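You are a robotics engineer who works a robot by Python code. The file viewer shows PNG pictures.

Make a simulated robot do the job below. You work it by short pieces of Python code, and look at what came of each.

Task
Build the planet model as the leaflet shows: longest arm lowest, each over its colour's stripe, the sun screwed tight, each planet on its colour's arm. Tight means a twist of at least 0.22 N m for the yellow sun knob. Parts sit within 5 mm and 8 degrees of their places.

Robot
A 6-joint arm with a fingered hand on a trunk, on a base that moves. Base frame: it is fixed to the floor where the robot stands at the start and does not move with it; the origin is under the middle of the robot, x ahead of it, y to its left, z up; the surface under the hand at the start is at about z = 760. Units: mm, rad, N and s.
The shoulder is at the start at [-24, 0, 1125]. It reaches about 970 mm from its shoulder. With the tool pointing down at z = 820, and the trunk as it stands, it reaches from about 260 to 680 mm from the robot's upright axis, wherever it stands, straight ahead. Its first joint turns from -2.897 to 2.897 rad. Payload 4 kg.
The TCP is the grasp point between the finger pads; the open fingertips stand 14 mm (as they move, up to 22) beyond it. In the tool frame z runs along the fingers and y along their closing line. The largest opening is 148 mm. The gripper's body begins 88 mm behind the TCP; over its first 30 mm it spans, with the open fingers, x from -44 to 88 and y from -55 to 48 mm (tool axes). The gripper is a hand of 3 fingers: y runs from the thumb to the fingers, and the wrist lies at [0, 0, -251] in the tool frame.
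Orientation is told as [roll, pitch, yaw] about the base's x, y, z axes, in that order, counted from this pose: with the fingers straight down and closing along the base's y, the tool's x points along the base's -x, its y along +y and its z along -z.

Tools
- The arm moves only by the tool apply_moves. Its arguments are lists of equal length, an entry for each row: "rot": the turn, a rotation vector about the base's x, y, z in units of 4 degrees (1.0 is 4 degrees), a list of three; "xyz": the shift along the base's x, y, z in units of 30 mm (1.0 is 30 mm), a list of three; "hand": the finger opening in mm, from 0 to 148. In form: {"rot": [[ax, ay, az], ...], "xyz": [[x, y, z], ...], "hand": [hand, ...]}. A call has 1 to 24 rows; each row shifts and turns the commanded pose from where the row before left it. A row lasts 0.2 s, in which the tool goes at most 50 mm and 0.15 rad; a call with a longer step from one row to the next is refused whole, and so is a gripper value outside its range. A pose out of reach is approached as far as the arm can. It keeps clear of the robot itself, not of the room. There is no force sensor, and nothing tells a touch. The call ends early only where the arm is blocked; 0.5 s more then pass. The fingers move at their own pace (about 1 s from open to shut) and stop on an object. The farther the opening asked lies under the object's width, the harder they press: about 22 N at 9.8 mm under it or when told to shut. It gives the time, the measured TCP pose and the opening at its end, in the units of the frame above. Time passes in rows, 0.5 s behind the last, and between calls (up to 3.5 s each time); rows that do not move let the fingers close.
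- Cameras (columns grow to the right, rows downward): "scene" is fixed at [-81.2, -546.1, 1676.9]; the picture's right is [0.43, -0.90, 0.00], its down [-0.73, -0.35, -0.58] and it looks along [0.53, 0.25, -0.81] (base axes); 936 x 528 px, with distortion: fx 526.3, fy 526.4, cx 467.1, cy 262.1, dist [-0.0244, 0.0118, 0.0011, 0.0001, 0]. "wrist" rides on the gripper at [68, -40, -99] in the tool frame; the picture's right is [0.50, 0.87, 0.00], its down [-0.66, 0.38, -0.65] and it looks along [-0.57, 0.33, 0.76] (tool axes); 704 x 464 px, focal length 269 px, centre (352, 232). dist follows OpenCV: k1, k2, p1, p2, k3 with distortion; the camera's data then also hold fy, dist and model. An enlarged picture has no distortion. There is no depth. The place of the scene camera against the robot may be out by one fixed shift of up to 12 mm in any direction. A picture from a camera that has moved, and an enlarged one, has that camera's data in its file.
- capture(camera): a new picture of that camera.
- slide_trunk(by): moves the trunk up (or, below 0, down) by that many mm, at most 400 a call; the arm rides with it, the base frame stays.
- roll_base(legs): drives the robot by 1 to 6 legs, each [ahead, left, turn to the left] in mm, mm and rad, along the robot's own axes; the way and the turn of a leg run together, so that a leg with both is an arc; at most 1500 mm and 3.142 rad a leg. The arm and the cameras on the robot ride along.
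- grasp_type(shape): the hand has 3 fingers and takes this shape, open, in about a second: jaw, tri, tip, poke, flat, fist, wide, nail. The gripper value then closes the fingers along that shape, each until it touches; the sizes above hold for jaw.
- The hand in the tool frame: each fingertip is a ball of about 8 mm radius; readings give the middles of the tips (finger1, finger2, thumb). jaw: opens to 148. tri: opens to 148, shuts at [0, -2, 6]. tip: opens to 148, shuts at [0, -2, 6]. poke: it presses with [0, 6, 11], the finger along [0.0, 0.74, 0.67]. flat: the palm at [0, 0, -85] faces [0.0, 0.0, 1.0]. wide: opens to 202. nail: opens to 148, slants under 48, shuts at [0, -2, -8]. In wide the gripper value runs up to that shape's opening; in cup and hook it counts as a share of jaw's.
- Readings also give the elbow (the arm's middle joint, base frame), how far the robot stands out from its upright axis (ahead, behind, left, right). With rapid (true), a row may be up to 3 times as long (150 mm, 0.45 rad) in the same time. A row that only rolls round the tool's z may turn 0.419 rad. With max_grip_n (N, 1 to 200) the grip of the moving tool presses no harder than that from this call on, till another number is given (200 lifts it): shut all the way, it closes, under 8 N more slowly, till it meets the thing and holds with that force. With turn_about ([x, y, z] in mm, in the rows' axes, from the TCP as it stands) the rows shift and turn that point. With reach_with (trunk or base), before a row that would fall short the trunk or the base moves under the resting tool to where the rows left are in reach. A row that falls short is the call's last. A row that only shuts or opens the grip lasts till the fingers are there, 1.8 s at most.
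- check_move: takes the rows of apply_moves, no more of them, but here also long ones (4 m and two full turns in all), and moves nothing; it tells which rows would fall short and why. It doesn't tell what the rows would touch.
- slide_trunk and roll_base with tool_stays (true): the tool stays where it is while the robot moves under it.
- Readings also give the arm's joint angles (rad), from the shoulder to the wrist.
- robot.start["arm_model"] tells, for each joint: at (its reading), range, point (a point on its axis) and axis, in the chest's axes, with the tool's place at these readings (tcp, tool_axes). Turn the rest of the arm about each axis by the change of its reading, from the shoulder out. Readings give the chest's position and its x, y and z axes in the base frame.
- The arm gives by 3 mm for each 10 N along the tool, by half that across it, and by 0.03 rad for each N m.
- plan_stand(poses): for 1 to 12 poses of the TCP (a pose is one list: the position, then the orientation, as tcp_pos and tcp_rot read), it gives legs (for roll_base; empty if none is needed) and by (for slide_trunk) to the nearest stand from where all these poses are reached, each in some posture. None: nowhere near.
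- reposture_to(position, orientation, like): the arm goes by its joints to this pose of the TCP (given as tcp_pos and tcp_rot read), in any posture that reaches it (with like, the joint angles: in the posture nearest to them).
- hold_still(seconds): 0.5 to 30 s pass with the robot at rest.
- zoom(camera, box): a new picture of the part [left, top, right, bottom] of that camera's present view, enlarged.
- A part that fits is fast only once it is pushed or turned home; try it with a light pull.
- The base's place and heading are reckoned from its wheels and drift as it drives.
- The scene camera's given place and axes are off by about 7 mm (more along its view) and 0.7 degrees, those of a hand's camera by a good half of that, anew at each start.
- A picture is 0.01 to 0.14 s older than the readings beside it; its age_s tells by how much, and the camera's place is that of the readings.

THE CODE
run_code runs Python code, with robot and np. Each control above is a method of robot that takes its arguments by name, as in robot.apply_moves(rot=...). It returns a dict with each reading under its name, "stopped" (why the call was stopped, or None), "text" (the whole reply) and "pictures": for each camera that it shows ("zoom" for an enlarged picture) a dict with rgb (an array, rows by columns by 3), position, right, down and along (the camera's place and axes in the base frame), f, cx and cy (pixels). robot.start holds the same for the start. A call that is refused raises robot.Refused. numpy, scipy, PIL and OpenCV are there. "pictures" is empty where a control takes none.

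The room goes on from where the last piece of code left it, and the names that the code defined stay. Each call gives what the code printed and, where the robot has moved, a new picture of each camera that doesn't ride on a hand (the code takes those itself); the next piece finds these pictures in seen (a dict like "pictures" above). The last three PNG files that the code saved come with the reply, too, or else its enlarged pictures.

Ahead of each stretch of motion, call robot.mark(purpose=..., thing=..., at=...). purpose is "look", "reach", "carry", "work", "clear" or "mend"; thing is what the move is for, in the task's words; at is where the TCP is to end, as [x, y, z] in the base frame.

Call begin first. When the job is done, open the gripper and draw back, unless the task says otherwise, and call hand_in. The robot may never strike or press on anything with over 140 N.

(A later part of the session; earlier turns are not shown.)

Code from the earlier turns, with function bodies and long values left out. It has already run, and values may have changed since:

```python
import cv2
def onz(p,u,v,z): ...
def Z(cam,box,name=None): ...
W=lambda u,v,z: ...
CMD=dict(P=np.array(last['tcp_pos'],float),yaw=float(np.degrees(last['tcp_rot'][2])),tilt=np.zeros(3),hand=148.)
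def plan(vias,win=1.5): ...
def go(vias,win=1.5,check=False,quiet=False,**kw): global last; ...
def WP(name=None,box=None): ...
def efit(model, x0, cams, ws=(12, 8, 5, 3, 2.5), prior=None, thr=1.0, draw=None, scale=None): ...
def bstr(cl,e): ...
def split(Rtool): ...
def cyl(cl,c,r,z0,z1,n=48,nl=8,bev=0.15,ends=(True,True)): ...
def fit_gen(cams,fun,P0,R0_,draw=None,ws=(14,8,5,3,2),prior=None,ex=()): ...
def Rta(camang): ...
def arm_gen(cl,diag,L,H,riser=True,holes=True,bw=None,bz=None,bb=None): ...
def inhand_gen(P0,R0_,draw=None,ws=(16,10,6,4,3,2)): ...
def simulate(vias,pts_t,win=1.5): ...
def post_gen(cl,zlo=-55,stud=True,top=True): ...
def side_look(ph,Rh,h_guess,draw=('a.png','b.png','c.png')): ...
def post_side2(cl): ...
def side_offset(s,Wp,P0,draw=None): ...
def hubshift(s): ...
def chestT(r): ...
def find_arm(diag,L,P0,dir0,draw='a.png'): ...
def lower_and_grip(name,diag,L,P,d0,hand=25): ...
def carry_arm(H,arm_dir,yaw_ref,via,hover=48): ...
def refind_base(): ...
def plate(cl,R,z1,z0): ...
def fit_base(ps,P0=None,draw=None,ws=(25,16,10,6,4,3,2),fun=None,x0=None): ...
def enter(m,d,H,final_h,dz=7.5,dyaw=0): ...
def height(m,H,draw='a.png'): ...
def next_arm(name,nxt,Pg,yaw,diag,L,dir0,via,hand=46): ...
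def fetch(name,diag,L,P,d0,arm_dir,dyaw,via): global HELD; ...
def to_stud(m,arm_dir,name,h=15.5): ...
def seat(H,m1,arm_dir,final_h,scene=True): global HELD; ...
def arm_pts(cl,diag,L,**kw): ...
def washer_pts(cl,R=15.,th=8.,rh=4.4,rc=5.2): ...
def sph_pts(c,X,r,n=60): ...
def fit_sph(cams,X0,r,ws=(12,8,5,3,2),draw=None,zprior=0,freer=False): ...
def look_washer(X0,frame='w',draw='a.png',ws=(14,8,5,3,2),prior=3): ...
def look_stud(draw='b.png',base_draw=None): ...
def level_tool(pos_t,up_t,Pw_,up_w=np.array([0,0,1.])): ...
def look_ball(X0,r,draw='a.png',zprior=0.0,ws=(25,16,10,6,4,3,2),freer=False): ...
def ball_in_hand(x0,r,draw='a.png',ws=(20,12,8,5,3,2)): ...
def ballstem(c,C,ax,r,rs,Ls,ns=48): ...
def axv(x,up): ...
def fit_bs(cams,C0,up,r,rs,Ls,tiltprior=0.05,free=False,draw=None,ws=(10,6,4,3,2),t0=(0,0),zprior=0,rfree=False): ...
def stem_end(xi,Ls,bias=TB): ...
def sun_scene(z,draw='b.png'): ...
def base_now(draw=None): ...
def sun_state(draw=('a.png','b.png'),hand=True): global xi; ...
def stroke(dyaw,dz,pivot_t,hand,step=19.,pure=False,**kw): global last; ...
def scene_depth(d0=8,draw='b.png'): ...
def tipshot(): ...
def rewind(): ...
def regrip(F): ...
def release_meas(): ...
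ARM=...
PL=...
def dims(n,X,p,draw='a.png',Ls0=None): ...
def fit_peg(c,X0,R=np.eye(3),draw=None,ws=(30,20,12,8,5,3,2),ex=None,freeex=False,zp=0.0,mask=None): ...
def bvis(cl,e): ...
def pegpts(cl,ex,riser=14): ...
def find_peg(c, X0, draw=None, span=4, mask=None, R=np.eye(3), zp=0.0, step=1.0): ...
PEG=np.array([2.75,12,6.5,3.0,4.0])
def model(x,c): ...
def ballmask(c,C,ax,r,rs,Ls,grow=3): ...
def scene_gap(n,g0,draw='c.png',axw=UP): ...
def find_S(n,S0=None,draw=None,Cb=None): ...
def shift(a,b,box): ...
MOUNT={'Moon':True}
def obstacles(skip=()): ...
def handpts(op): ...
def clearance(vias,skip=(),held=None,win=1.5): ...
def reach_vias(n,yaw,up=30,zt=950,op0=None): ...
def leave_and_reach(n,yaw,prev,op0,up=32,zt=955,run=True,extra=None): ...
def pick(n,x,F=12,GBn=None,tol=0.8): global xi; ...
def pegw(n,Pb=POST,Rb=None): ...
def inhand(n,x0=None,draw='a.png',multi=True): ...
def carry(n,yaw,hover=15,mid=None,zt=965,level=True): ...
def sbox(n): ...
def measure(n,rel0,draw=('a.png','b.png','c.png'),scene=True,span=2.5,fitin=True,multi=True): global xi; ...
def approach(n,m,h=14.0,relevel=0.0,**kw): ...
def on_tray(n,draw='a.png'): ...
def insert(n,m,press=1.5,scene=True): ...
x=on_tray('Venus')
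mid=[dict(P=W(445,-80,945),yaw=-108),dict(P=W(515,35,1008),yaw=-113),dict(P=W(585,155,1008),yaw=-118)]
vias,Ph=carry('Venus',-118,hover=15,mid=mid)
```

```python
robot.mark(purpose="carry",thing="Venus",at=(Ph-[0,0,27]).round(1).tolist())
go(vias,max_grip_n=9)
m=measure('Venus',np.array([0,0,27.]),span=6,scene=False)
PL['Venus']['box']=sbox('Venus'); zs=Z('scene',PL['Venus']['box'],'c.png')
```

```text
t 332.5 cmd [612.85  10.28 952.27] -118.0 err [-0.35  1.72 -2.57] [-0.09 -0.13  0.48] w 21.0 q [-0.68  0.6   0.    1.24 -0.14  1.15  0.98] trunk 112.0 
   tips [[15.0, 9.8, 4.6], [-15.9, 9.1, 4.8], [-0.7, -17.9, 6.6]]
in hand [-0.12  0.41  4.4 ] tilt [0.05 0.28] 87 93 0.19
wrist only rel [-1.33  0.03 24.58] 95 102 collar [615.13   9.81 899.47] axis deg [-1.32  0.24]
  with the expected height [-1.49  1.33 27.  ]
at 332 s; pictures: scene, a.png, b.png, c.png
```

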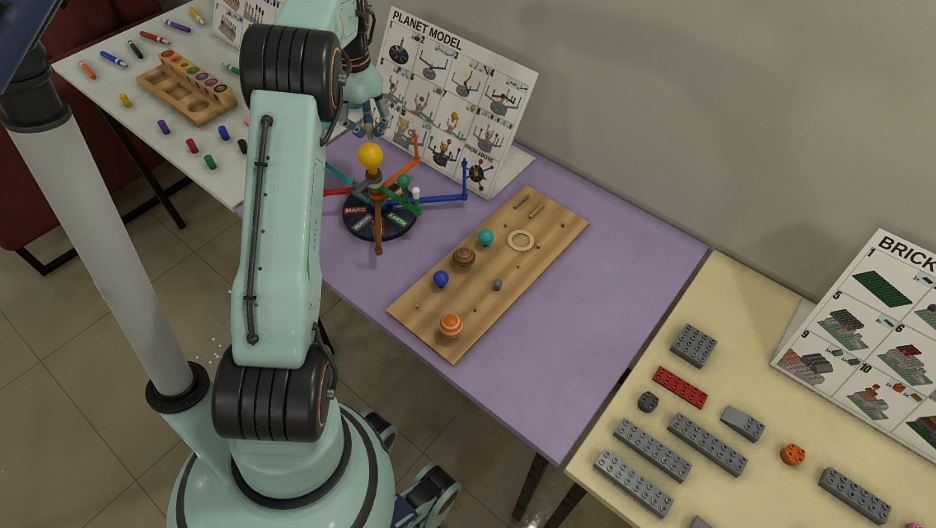

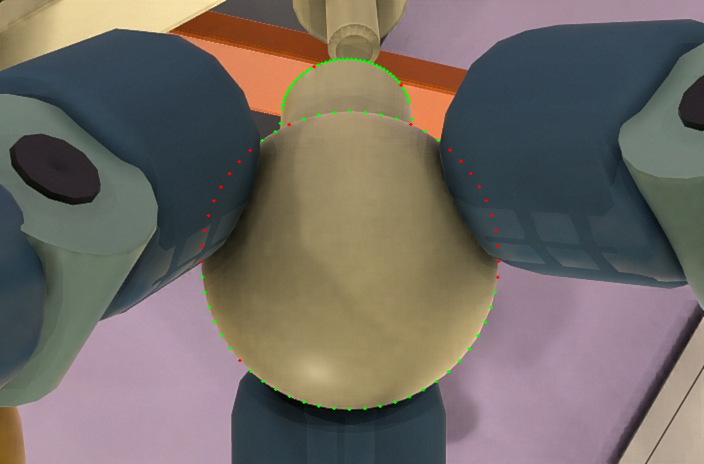

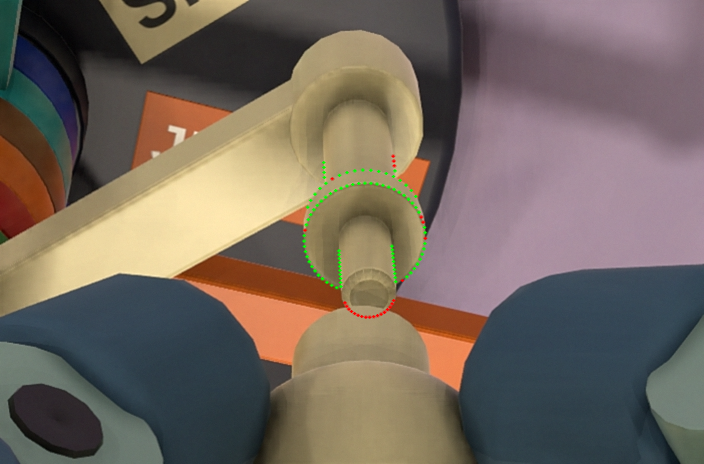

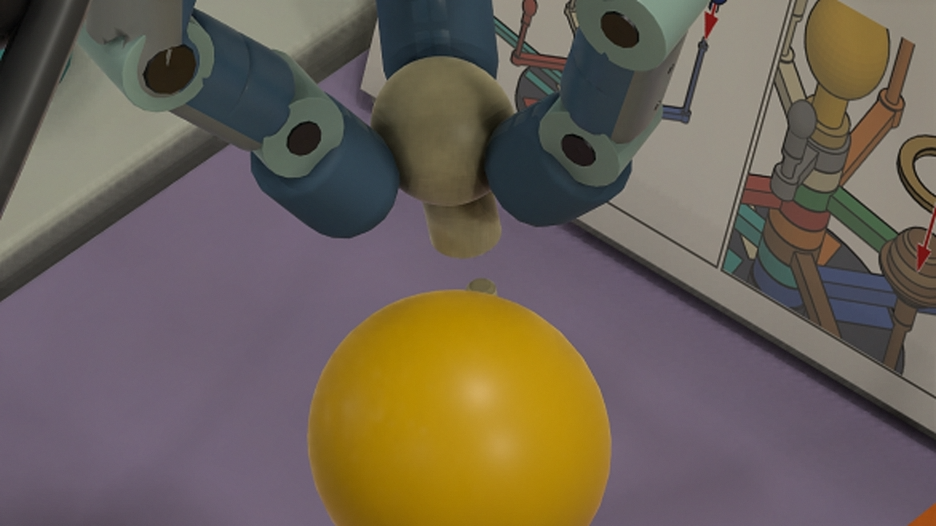

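```python
c=dict(zs); S0=onz(c,482,286,917.)-[0,0,12]
mask=np.zeros(c['rgb'].shape[:2],np.uint8); cv2.circle(mask,(460,441),153,1,-1); c['mask']=mask>0
def tipm(x,c):
    S=np.r_[x[:2],905.]; P,T,v=pegpts(c['position']-S,PEG); v=v&(P[:,2]>7); return P+S,T,v
xs,info=efit(tipm,S0[:2],[c],ws=(5,3,2),draw=['b.png'],thr=0.5); print(S0,xs,info); PL['Venus']['S']=np.r_[xs,905.]
def joint(n,m,mask=None,draw='c.png'):
    d=PL[n]; c=dict(Z('scene',d['box'])); S=d['S']; r0=m['relw']; axw=m['axw']
    if mask is not None: c['mask']=mask
    model=lambda x,c: ballstem(c,S+np.r_[x[:2],r0[2]]+axw*d['Ls'],axw,d['r'],d['rs'],d['Ls'])
    xr,info=efit(model,r0[:2],[c],ws=(12,8,5,3,2),draw=[draw]); rs0=np.r_[xr,r0[2]]; rs_=S+rs0-c['position']; rs_/=np.linalg.norm(rs_)
    t=np.linalg.lstsq(np.c_[-m['rw'],-rs_],rs0-m['relw'],rcond=None)[0]; a=m['relw']-m['rw']*t[0]; b=rs0+rs_*t[1]; m['rel']=0.6*a+0.4*b
    print('joint',a,b,t,info['inl'],info['n'])
VM=mask>0
joint('Venus',m,VM)
```

```text
[610.89   5.67 905.  ] [610.66   5.91] {'n': 18, 'inl': 18, 'med': 0.39078890724101367, 'sd': array([0.07, 0.06])}
joint [-1.36  0.23 24.95] [-1.05  0.03 25.08] [ 0.43 -0.78] 71 93
at 332 s; pictures: b.png, c.png
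```

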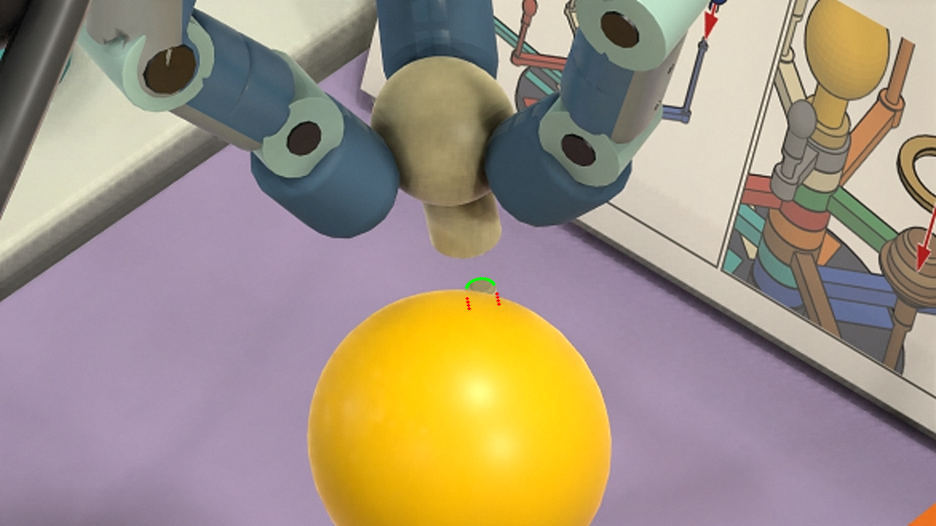

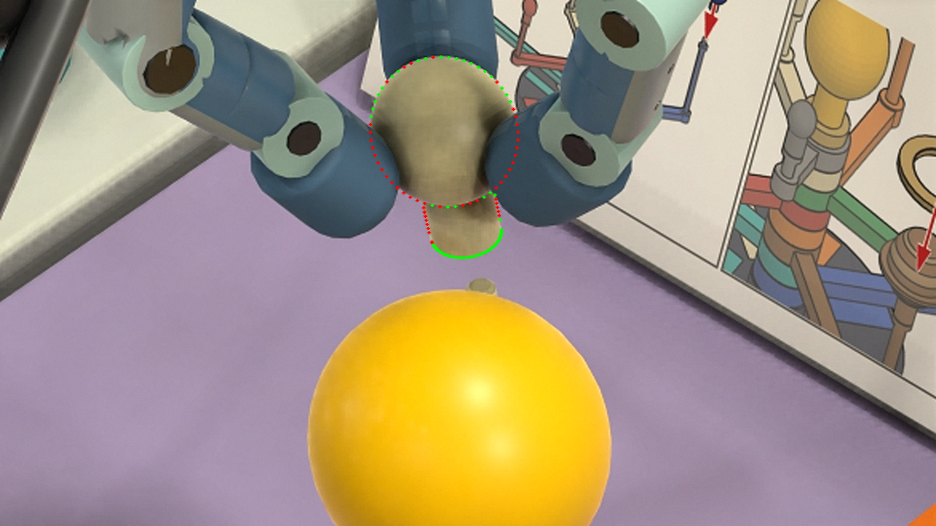

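```python
m=approach('Venus',m,relevel=0.8,scene=False); joint('Venus',m,VM); print(m['rel'])
```

```text
in hand [-0.15  0.44  4.45] tilt [0.1  0.28] 87 90 0.17
wrist only rel [ 0.74 -0.3  13.68] 67 77 collar [614.29   9.95 899.32] axis deg [-0.22  0.02]
  with the expected height [ 0.73 -0.12 14.  ]
joint [ 0.73 -0.09 14.05] [ 0.86 -0.17 14.1 ] [ 0.43 -0.66] 59 68
[ 0.78 -0.12 14.07]
at 333 s; pictures: scene, a.png, b.png, c.png
```

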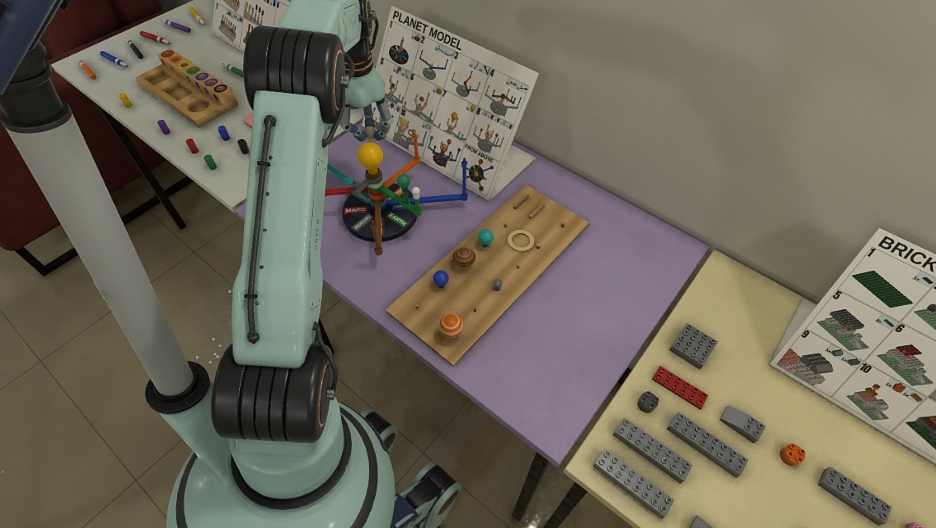

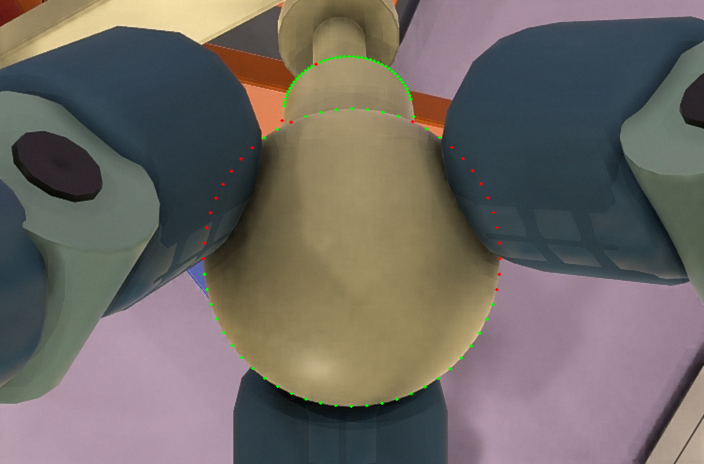

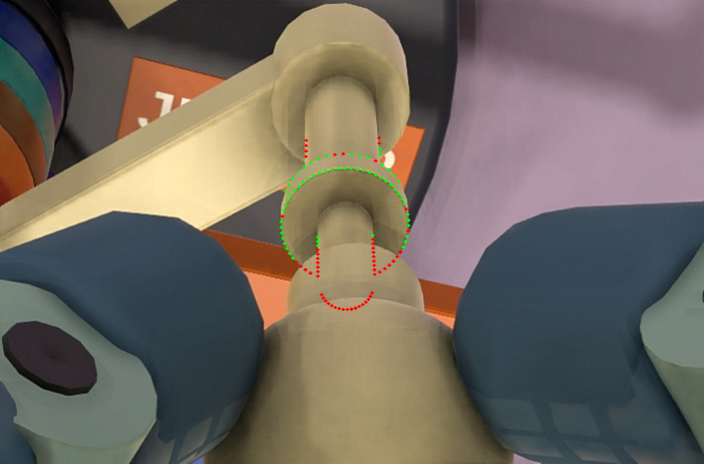

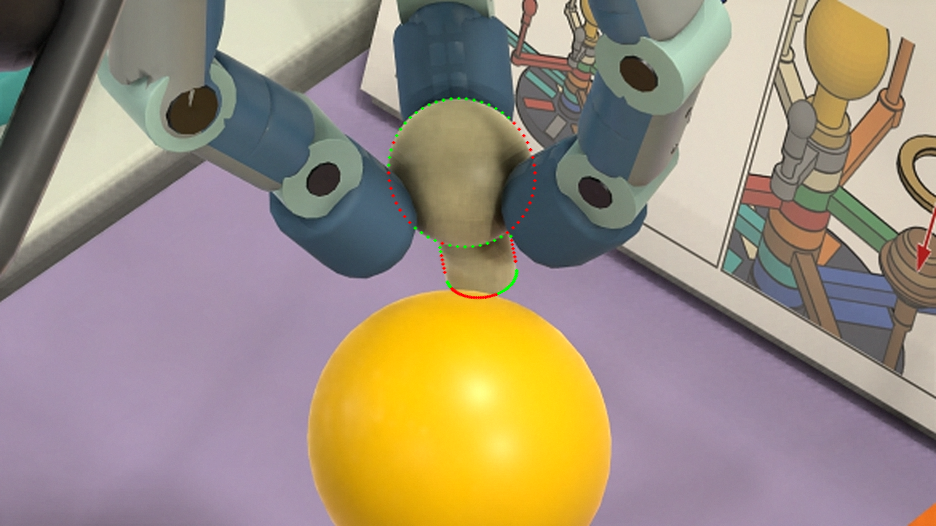

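```python
insert('Venus',m,scene=False)
MOUNT['Venus']=True
extra=[dict(P=W(600,90,988)),dict(P=W(590,-20,975))]
leave_and_reach('Mercury',-110,'Venus',42,up=58,zt=935,extra=extra,run=False)
```

```text
t 334.7 cmd [613.83  10.15 925.71] -118.0 err [ 0.47  1.55 -2.01] [-0.03 -0.61  0.37] w 21.0 q [-0.67  0.63  0.    1.25 -0.13  1.1   0.97] trunk 112.0 
   tips [[15.0, 8.7, 4.9], [-15.9, 9.1, 4.8], [-0.7, -17.9, 6.6]]
in hand [0.14 0.28 4.13] tilt [0.56 1.39] 90 97 0.18
17 rows; nearest [((np.float64(6.1), 0), 'Venus'), ((np.float64(15.7), 5), 'sun'), ((np.float64(18.9), 0), 'Venus riser'), ((np.float64(28.1), 8), 'Earth'), ((np.float64(31.9), 16), 'Saturn')]
at 335 s; pictures: scene, a.png
```

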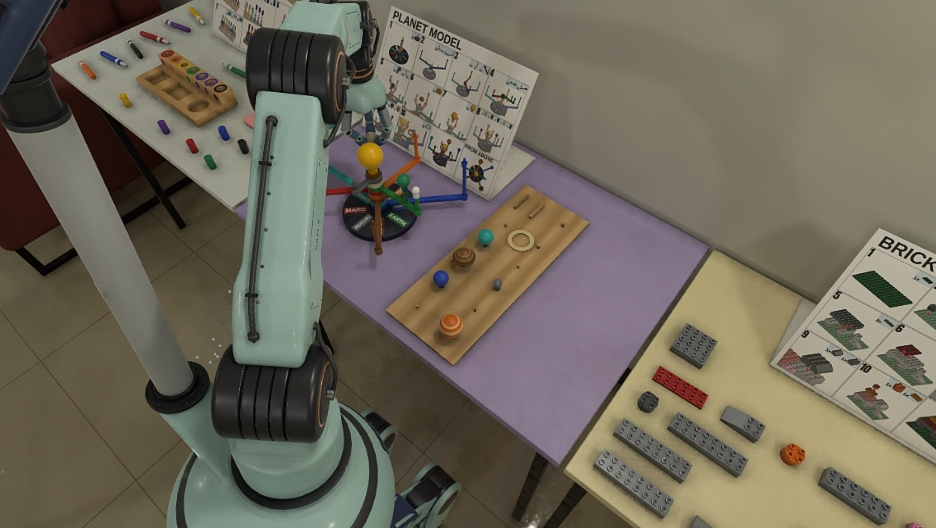

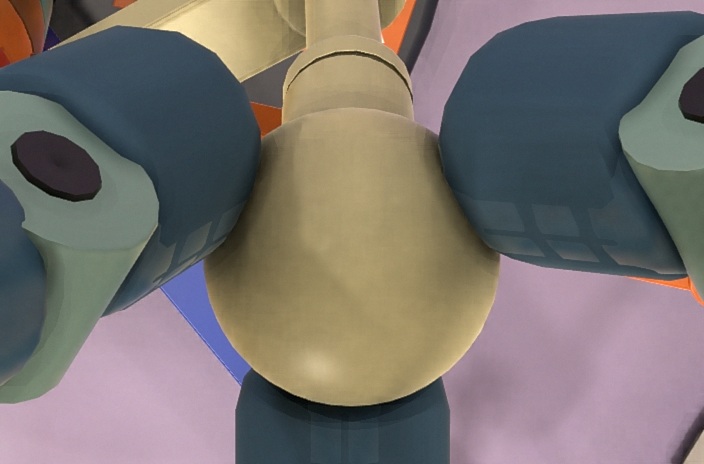

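```python
leave_and_reach('Mercury',-110,'Venus',42,up=58,zt=935,extra=extra)
x=on_tray('Mercury')
```

```text
17 rows; nearest [((np.float64(6.1), 0), 'Venus'), ((np.float64(15.7), 5), 'sun'), ((np.float64(18.9), 0), 'Venus riser'), ((np.float64(28.1), 8), 'Earth'), ((np.float64(31.9), 16), 'Saturn')]
t 339.4 cmd [ 478.37 -351.61  810.5 ] -110.0 err [ 0.43 -0.19 -1.8 ] [-0.04 -0.29  0.62] w 34.6 q [0.04 0.42 0.   2.02 0.02 0.52 0.05] trunk 112.0 
   tips [[22.4, 13.4, 5.8], [-22.7, 13.0, 6.5], [0.3, -26.6, 6.0]]
ball [ 477.27 -351.87  790.28    9.  ] [ 550.11 -221.33  790.28] 50 53 med 0.24
[(70, np.float64(18.7)), (100, np.float64(18.9)), (100, np.float64(18.9)), (86, np.float64(19.8)), (69, np.float64(21.1))]
Mercury C [ 477.28 -351.83  790.29] tilt [0.01 0.18] Ls 18.9 expected 19.07 bottom z 769.6 100 105 tool [-0.58 -0.95 20.21]
at 339 s; pictures: scene, a.png
```

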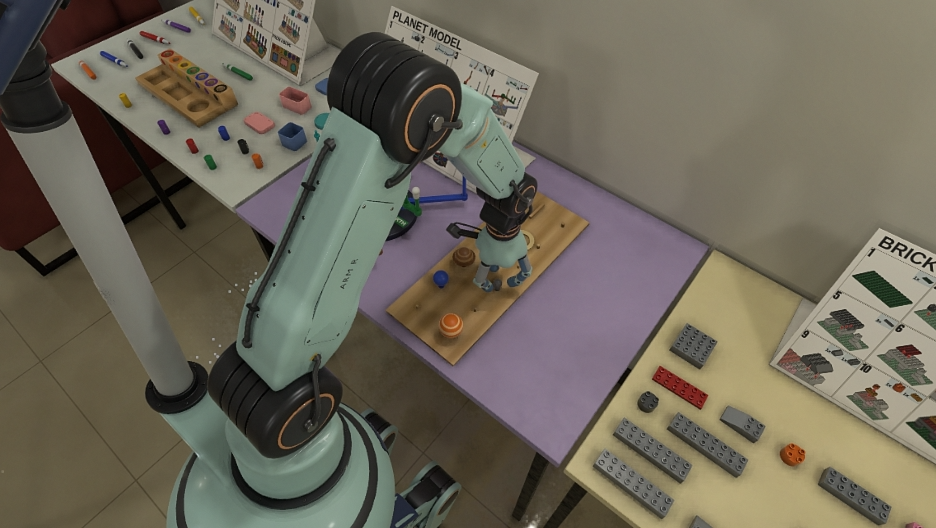

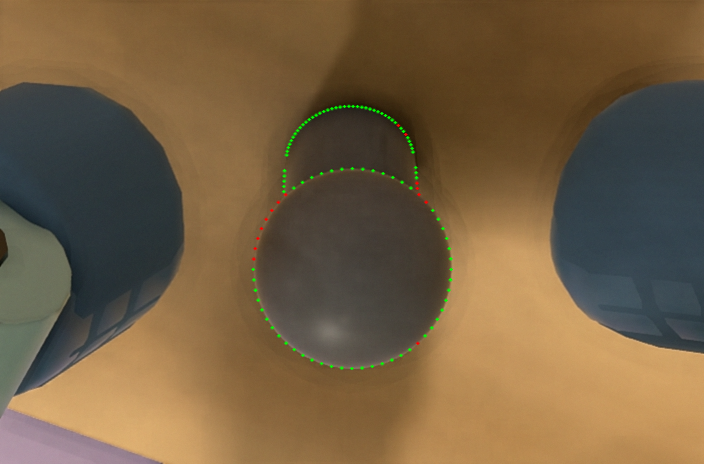

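```python
pick('Mercury',x,F=5)
mid=[dict(P=W(510,-110,945),yaw=-107),dict(P=W(476,20,978),yaw=-104),dict(P=W(484,108,975),yaw=-103)]
vias,Ph=carry('Mercury',-103,hover=15,mid=mid); clearance(vias,skip=('Mercury',),held='Mercury'); print(Ph,vias[-2])
clearance(vias+[dict(d=[0,0,-28],n=3),dict(hand=30,n=2),dict(d=[0,0,50])],skip=('Mercury',),held='Mercury')
```

```text
in hand [-0.26 -1.29  4.85] 42 47 med 0.09
t 342.7 cmd [ 476.36 -351.77  795.84] -110.0 err [ 2.44  0.97 -2.14] [-0.06 -0.34  0.62] w 14.9 q [0.04 0.46 0.   2.02 0.02 0.48 0.05] trunk 112.0 
   tips [[13.4, 7.2, 5.9], [-13.1, 8.1, 6.3], [-0.8, -15.3, 5.9]]
in hand [ 0.05 -0.48  4.9 ] tilt [-0.93  0.44] 86 92 0.19
14 rows; nearest [((np.float64(5.9), 13), 'sun'), ((np.float64(31.7), 0), 'Saturn'), ((np.float64(45.8), 9), 'Earth'), ((np.float64(46.4), 8), 'Moon'), ((np.float64(48.8), 0), 'Uranus')]
[507.86 -16.51 947.59] {'P': array([507.86, -16.51, 954.59]), 'yaw': -103, 'tilt': array([-0.22,  1.01,  0.  ])}
20 rows; nearest [((np.float64(4.5), 14), 'sun'), ((np.float64(31.7), 0), 'Saturn'), ((np.float64(38.1), 16), 'Earth'), ((np.float64(46.7), 7), 'Moon'), ((np.float64(48.9), 0), 'Uranus')]
at 343 s; pictures: scene, a.png
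```

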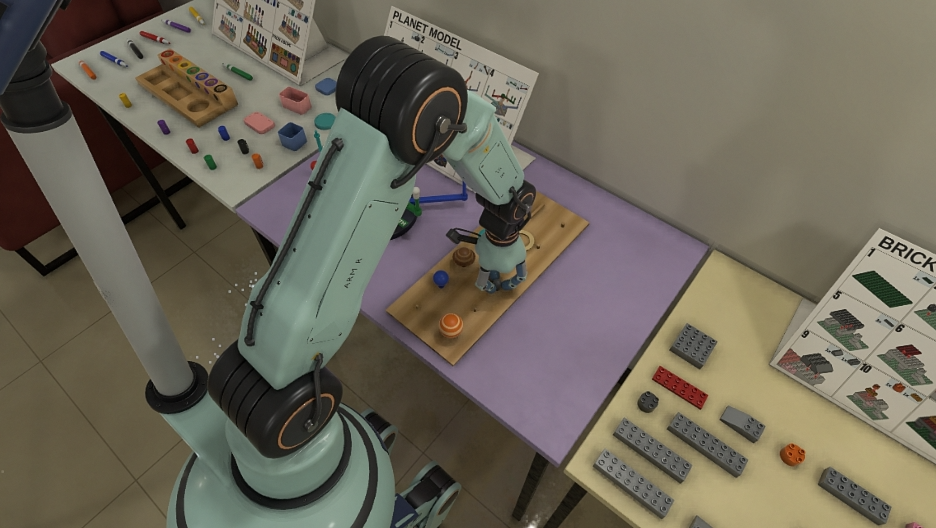

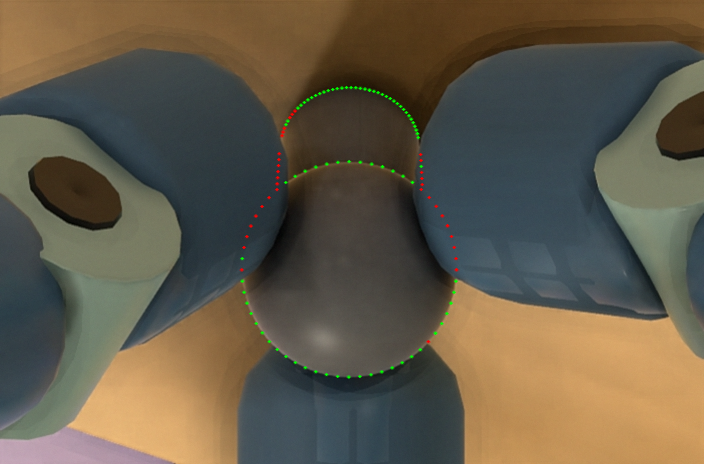

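```python
off=2.0*np.array([np.cos(np.radians(167)),np.sin(np.radians(167)),0])
vias[-1]['P']=vias[-1]['P']+off; vias[-2]['P']=vias[-2]['P']+off
robot.mark(purpose="carry",thing="Mercury",at=(Ph-[0,0,27]).round(1).tolist())
go(vias,max_grip_n=9)
m=measure('Mercury',np.array([-2,0.4,26.]),span=6)
WP('d.png');
```

```text
t 346.0 cmd [505.91 -16.06 947.59] -103.0 err [ 0.79  0.56 -1.79] [ 0.07 -0.39  0.5 ] w 15.4 q [-0.7   0.35  0.    1.7  -0.14  0.97  0.77] trunk 112.0 
   tips [[11.8, 7.3, 5.3], [-13.1, 6.6, 4.4], [-0.1, -14.2, 4.6]]
in hand [ 0.02 -0.35  4.47] tilt [-2.22  0.54] 83 86 0.15
wrist only rel [ 3.83  0.23 25.11] 106 112 collar [502.08 -16.27 899.13] axis deg [-1.27  0.19]
  with the expected height [ 3.71  0.69 26.  ]
  scene peg [499.75 -19.27 905.  ] 115 130 ball 84 86 | joint [ 3.74  0.56 25.76] [ 4.05  0.4  25.88] t [0.74 0.17]
at 346 s; pictures: scene, b.png, c.png, d.png
```

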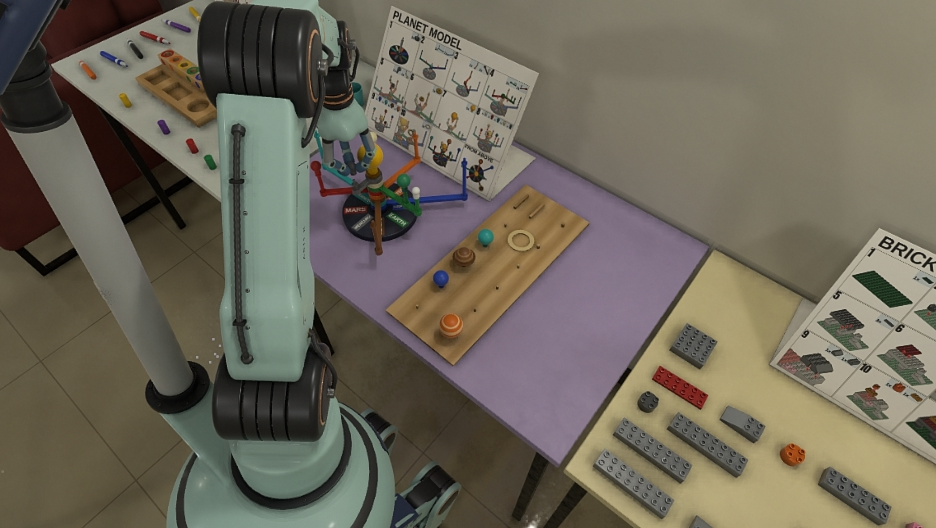

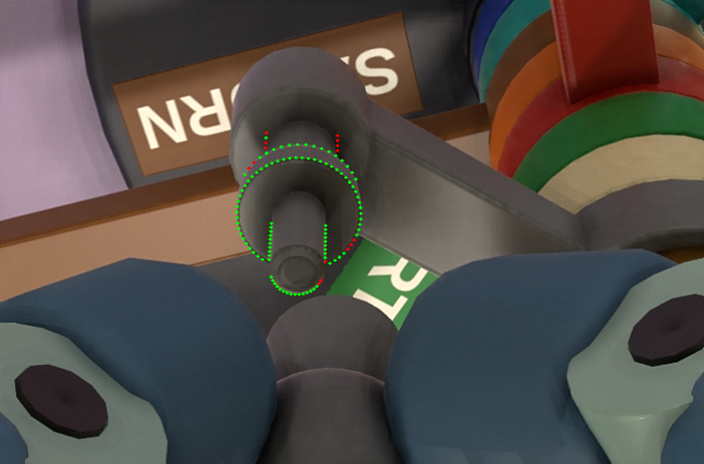

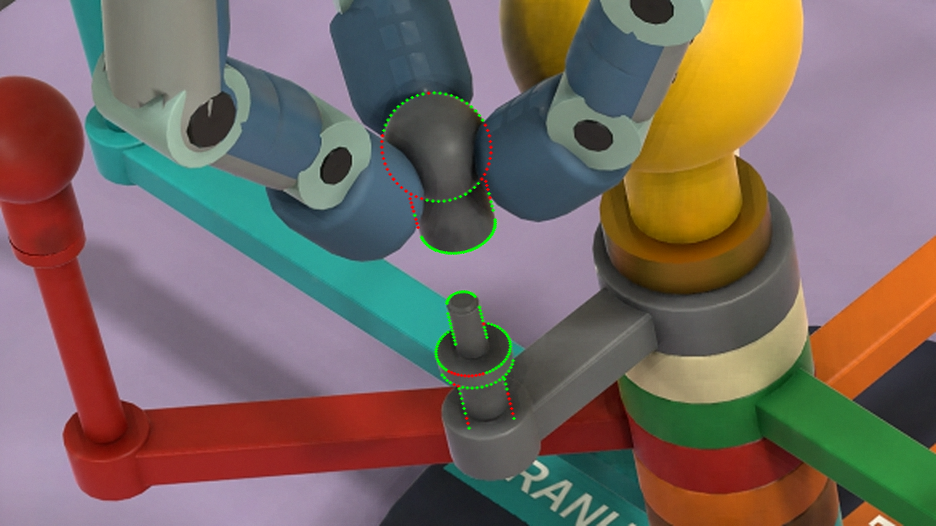

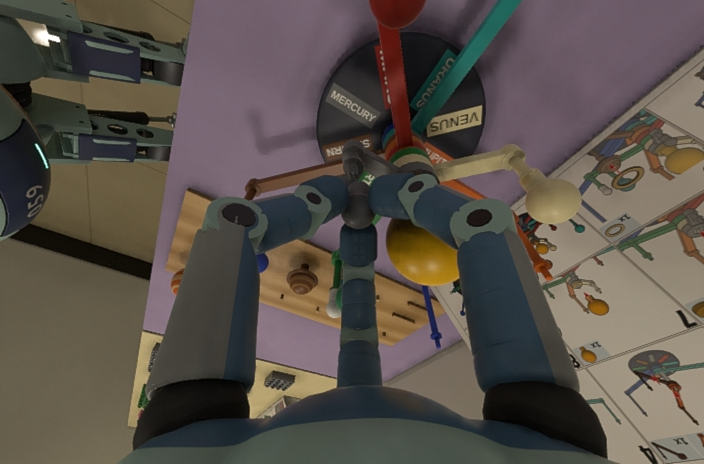

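```python
ARM['Mercury']=(225,52)
m=approach('Mercury',m,relevel=0.7); print(m['rel'])
```

```text
in hand [ 0.06 -0.35  4.43] tilt [-2.24  0.54] 84 87 0.15
wrist only rel [ 0.03  0.38 13.77] 67 72 collar [502.04 -16.89 898.7 ] axis deg [-0.41  0.06]
  with the expected height [-0.    0.51 14.  ]
  scene peg [499.74 -19.26 905.  ] 99 107 ball 80 87 | joint [-0.02  0.55 14.07] [ 0.26  0.41 14.19] t [ 0.34 -0.27]
[ 0.1   0.49 14.12]
at 347 s; pictures: scene, a.png, b.png, c.png
```

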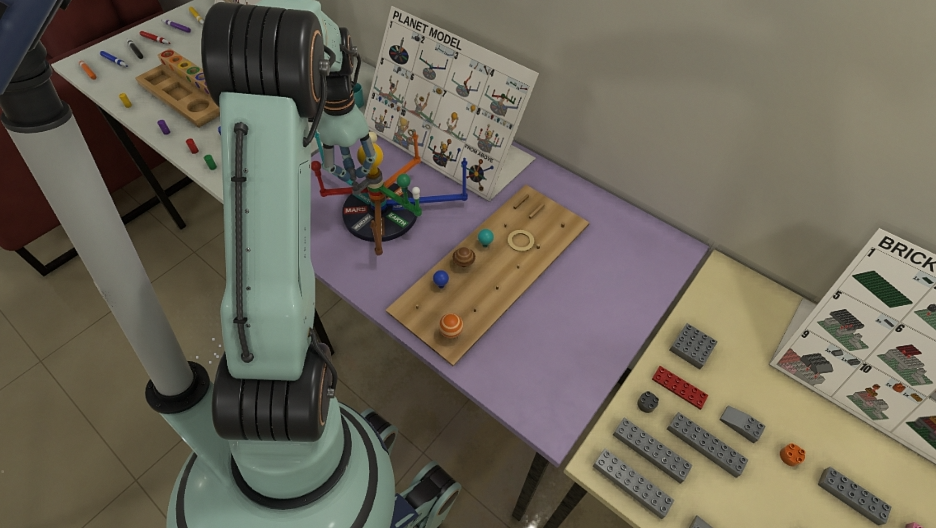

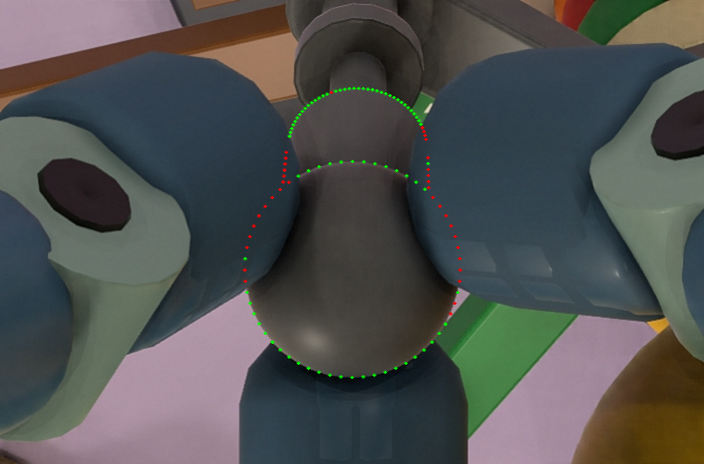

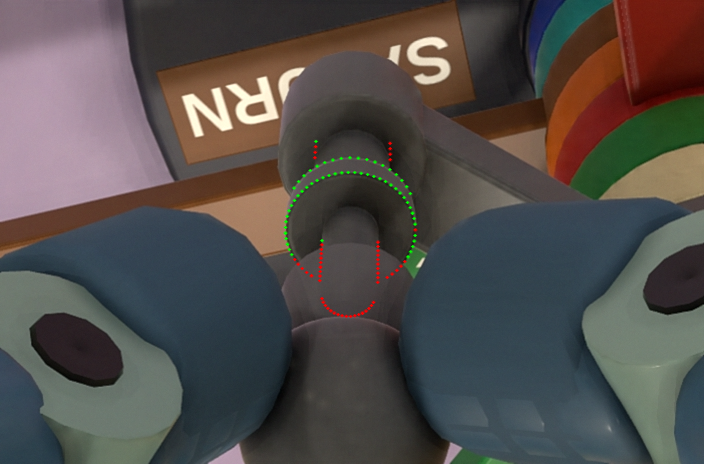

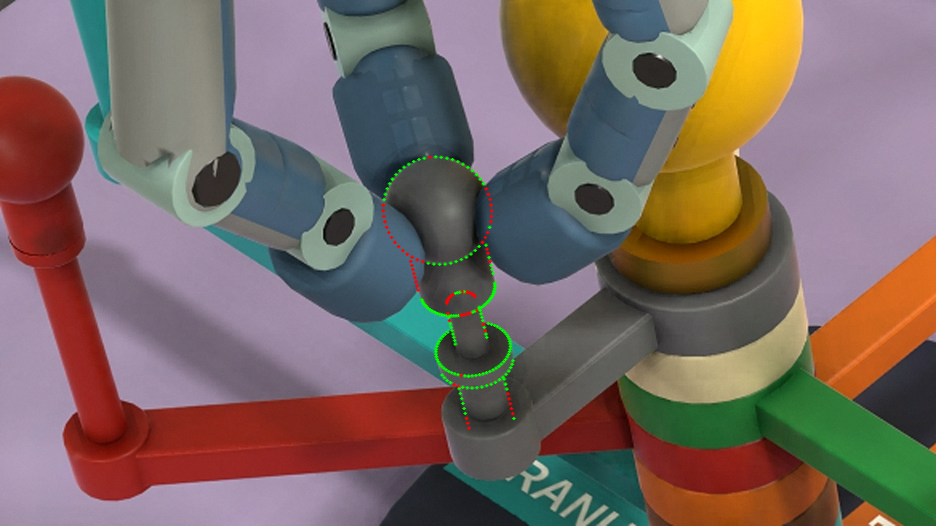

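```python
insert('Mercury',m)
MOUNT['Mercury']=True
extra=[dict(P=W(515,40,985)),dict(P=W(565,-50,975))]
leave_and_reach('Uranus',-135,'Mercury',32,up=66,zt=945,extra=extra,run=False)
print(plan(reach_vias('Uranus',-135,up=66,zt=945,op0=32))[:,:3].round(0))
```

```text
t 348.5 cmd [502.31 -17.11 920.17] -103.0 err [ 0.49  2.11 -0.37] [-0.08 -0.1   0.55] w 15.4 q [-0.7   0.39  0.    1.73 -0.13  0.92  0.76] trunk 112.0 
   tips [[11.8, 7.3, 5.3], [-13.4, 7.5, 4.5], [-0.1, -14.2, 4.6]]
in hand [-0.04 -0.29  4.2 ] tilt [0.01 8.1 ] 76 78 0.24
scene gap [-0.48  0.31] 72 87
17 rows; nearest [((np.float64(3.4), 1), 'Mercury'), ((np.float64(8.2), 2), 'sun'), ((np.float64(10.5), 0), 'Mercury riser'), ((np.float64(11.1), 11), 'Moon'), ((np.float64(13.1), 16), 'Saturn')]
[[ 502.  -17.  920.]
 [ 502.  -17.  925.]
 [ 502.  -17.  945.]
 [ 502.  -17.  968.]
 [ 506.  -31.  980.]
 [ 515.  -68.  973.]
 [ 526. -109.  962.]
 [ 536. -150.  952.]
 [ 546. -189.  935.]
 [ 556. -225.  912.]
 [ 565. -260.  889.]
 [ 570. -281.  861.]
 [ 570. -283.  831.]
 [ 570. -283.  820.]]
at 348 s; pictures: scene, a.png, c.png
```

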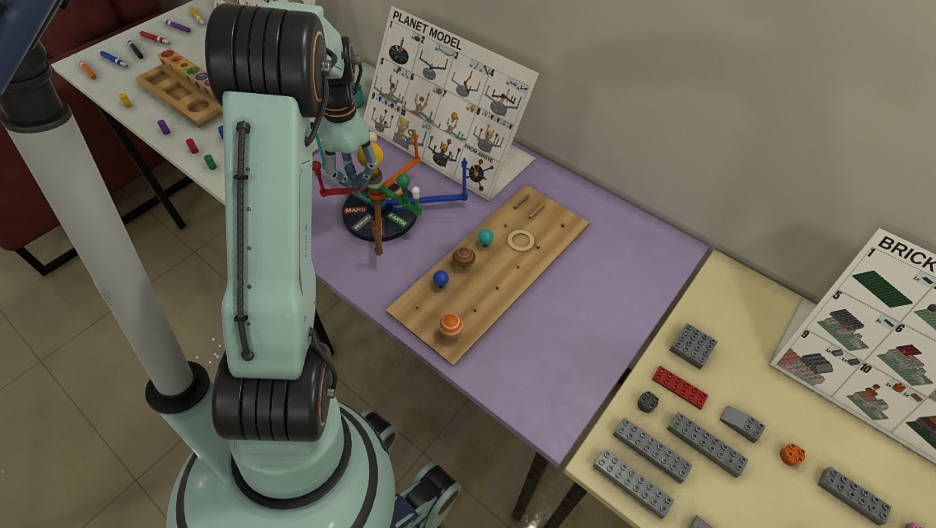

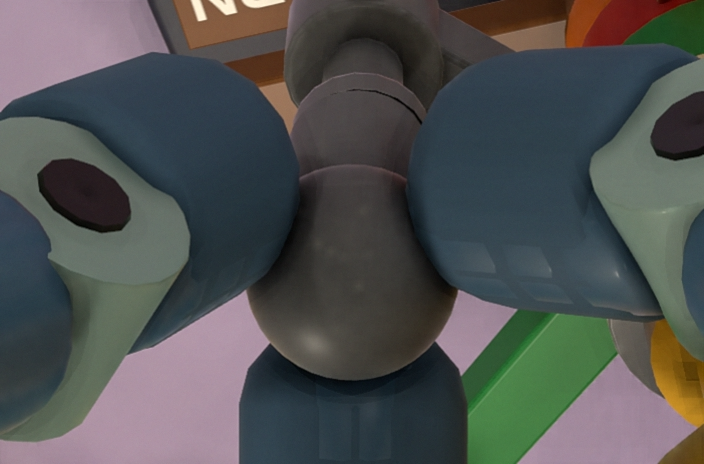

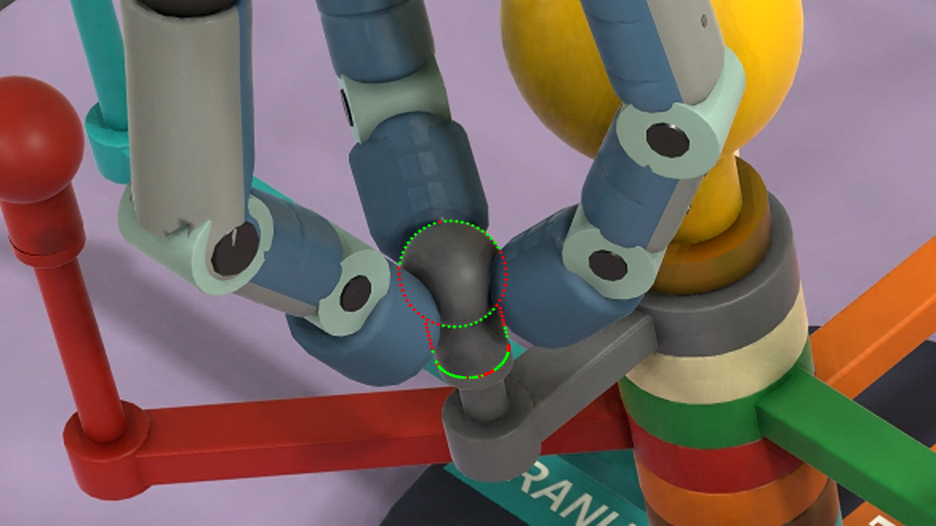

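```python
def leave_and_reach(n,yaw,prev,op0,up,mids,run=True,minclear=3.0):
    h0=CMD['hand']; CMD['hand']=op0; d=PL[n]; C=d['C']+[0,0,2.5]; op=2*d['r']+18; k=len(mids); y0=CMD['yaw']
    vias=[dict(d=[0,0,up],v=26)]+[dict(P=P,yaw=y0+(yaw-y0)*(i+1)/(k+0.4),tilt=CMD['tilt']*(1-(i+1)/k),hand=op0+(op-op0)*(i+1)/k) for i,P in enumerate(mids)]+[dict(P=C+[0,0,80],yaw=yaw),dict(P=C+[0,0,21],v=34)]
    clearance(vias,skip=(n,))
    if not run: CMD['hand']=h0; return
    robot.mark(purpose="clear",thing=prev,at=CMD['P'].round(1).tolist())
    go([dict(n=0.4)],win=0.5,quiet=True)
    robot.mark(purpose="reach",thing=n,at=(C+[0,0,5]).round(1).tolist())
    go(vias)
leave_and_reach('Uranus',-135,'Mercury',34,66,[W(520,35,985),W(590,-70,960)])
x=on_tray('Uranus')
```

```text
13 rows; nearest [((np.float64(4.5), 0), 'Mercury'), ((np.float64(8.2), 1), 'sun'), ((np.float64(12.4), 0), 'Mercury riser'), ((np.float64(13.1), 12), 'Saturn'), ((np.float64(27.8), 5), 'Earth')]
t 352.7 cmd [ 570.44 -282.64  819.5 ] -135.0 err [ 0.36  0.84 -1.1 ] [ 0.   -0.16  0.76] w 51.4 q [-0.13  0.55  0.    1.72 -0.04  0.69  0.71] trunk 112.0 
   tips [[29.0, 16.7, 5.8], [-29.3, 16.6, 6.5], [-0.1, -33.6, 5.6]]
ball [ 567.45 -283.21  799.38   17.  ] [ 620.25 -132.3   799.38] 51 55 med 0.24
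[(63, np.float64(27.4)), (81, np.float64(28.3)), (81, np.float64(28.3)), (68, np.float64(29.1)), (65, np.float64(31.2))]
Uranus C [ 567.46 -283.19  799.44] tilt [0.02 0.06] Ls 28.34 expected 28.56 bottom z 770.0 81 83 tool [-2.49 -1.72 20.06]
at 353 s; pictures: scene, a.png
```

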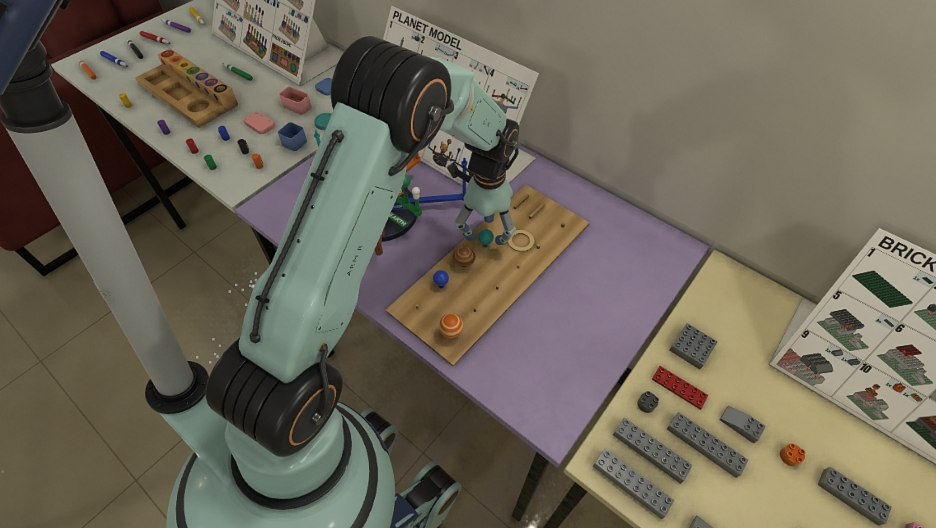

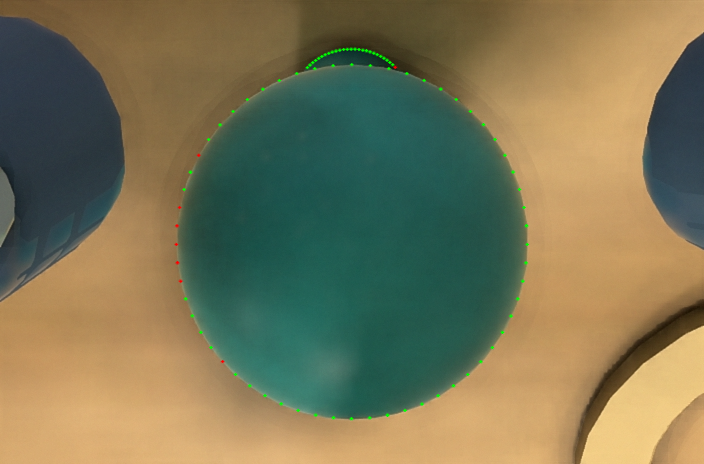

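```python
pick('Uranus',x,F=5)
mid=[dict(P=W(612,-75,950),yaw=-128),dict(P=W(596,40,1008),yaw=-120),dict(P=W(570,190,1008),yaw=-111),dict(P=W(542,275,985),yaw=-105)]
vias,Ph=carry('Uranus',-104,hover=15,mid=mid); clearance(vias,skip=('Uranus',),held='Uranus'); go(vias,check=True); print(Ph,vias[-2])
```

```text
in hand [-0.73  0.71  5.04] 44 58 med 0.3
t 355.5 cmd [ 567.73 -284.49  804.79] -135.0 err [-0.43  0.39 -1.09] [-0.08 -0.24  0.76] w 30.1 q [-0.13  0.57  0.    1.73 -0.04  0.66  0.7 ] trunk 112.0 
   tips [[18.5, 10.8, 5.9], [-19.0, 11.4, 5.2], [0.5, -21.7, 5.7]]
in hand [ 0.43 -0.32  4.41] tilt [0.16 0.39] 81 89 0.16
17 rows; nearest [((np.float64(11.1), 0), 'Saturn'), ((np.float64(26.2), 10), 'sun'), ((np.float64(40.6), 11), 'Venus'), ((np.float64(40.9), 0), 'Neptune riser'), ((np.float64(44.6), 7), 'Earth')]
17 rows: every row is in reach
fingertips at the last pose, as now bent (base frame): [[609.0, 157.0, 948.0], [600.0, 120.0, 948.0], [572.0, 146.0, 948.0]]
[592.72 140.09 956.55] {'P': array([592.72, 140.09, 963.55]), 'yaw': -104, 'tilt': array([-0.42, -0.06,  0.  ])}
at 356 s; pictures: scene, a.png
```

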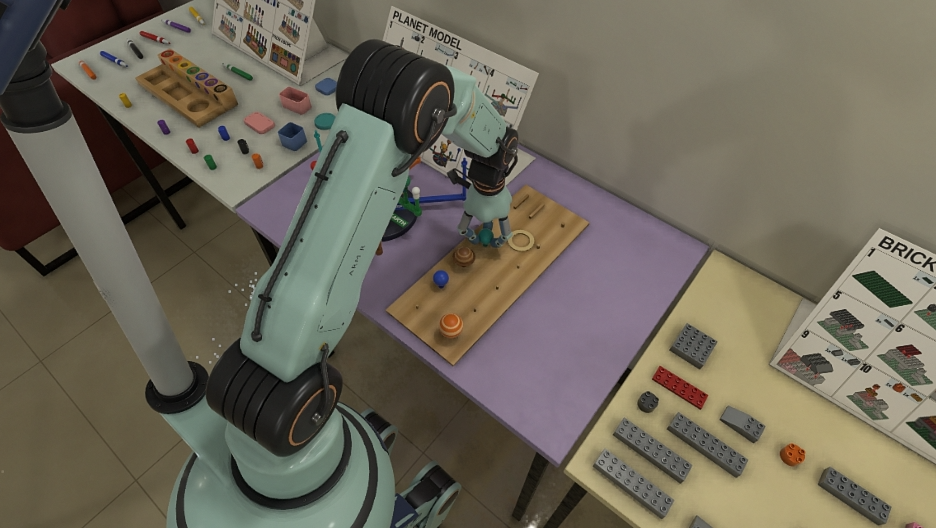

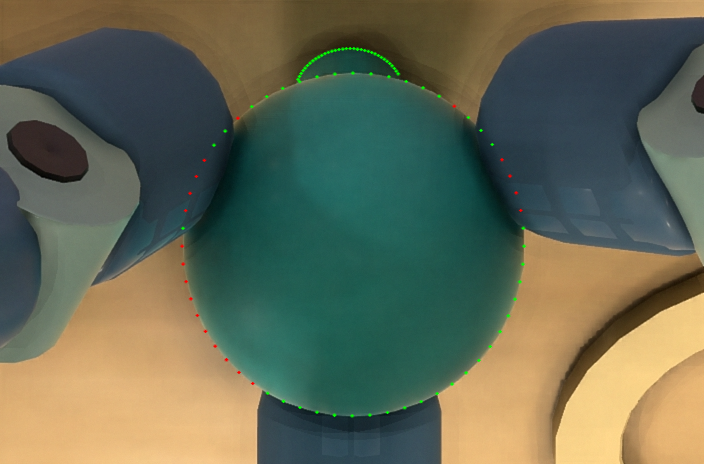

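```python
robot.mark(purpose="carry",thing="Uranus",at=(Ph-[0,0,27]).round(1).tolist())
go(vias,max_grip_n=9)
m=measure('Uranus',np.array([0,0,26.]),span=7)
```

```text
t 359.4 cmd [592.72 140.09 956.55] -104.0 err [ 0.78  1.91 -2.05] [ 0.28 -0.25  0.53] w 28.9 q [-0.87  0.79  0.    0.92 -0.14  1.32  0.9 ] trunk 112.0 
   tips [[18.7, 10.7, 4.5], [-18.6, 10.5, 6.2], [0.5, -21.7, 5.7]]
in hand [ 0.22 -0.06  4.37] tilt [0.28 1.2 ] 89 94 0.26
wrist only rel [ 0.88  2.87 26.9 ] 78 95 collar [591.87 137.82 896.94] axis deg [-0.08 -0.82]
  with the expected height [ 1.02  2.42 26.  ]
  scene peg [590.08 137.02 905.  ] 116 132 ball 82 92 | joint [ 1.18  1.89 24.93] [ 1.52  1.71 25.08] t [-2.21  1.5 ]
at 359 s; pictures: scene, a.png, b.png, c.png
```

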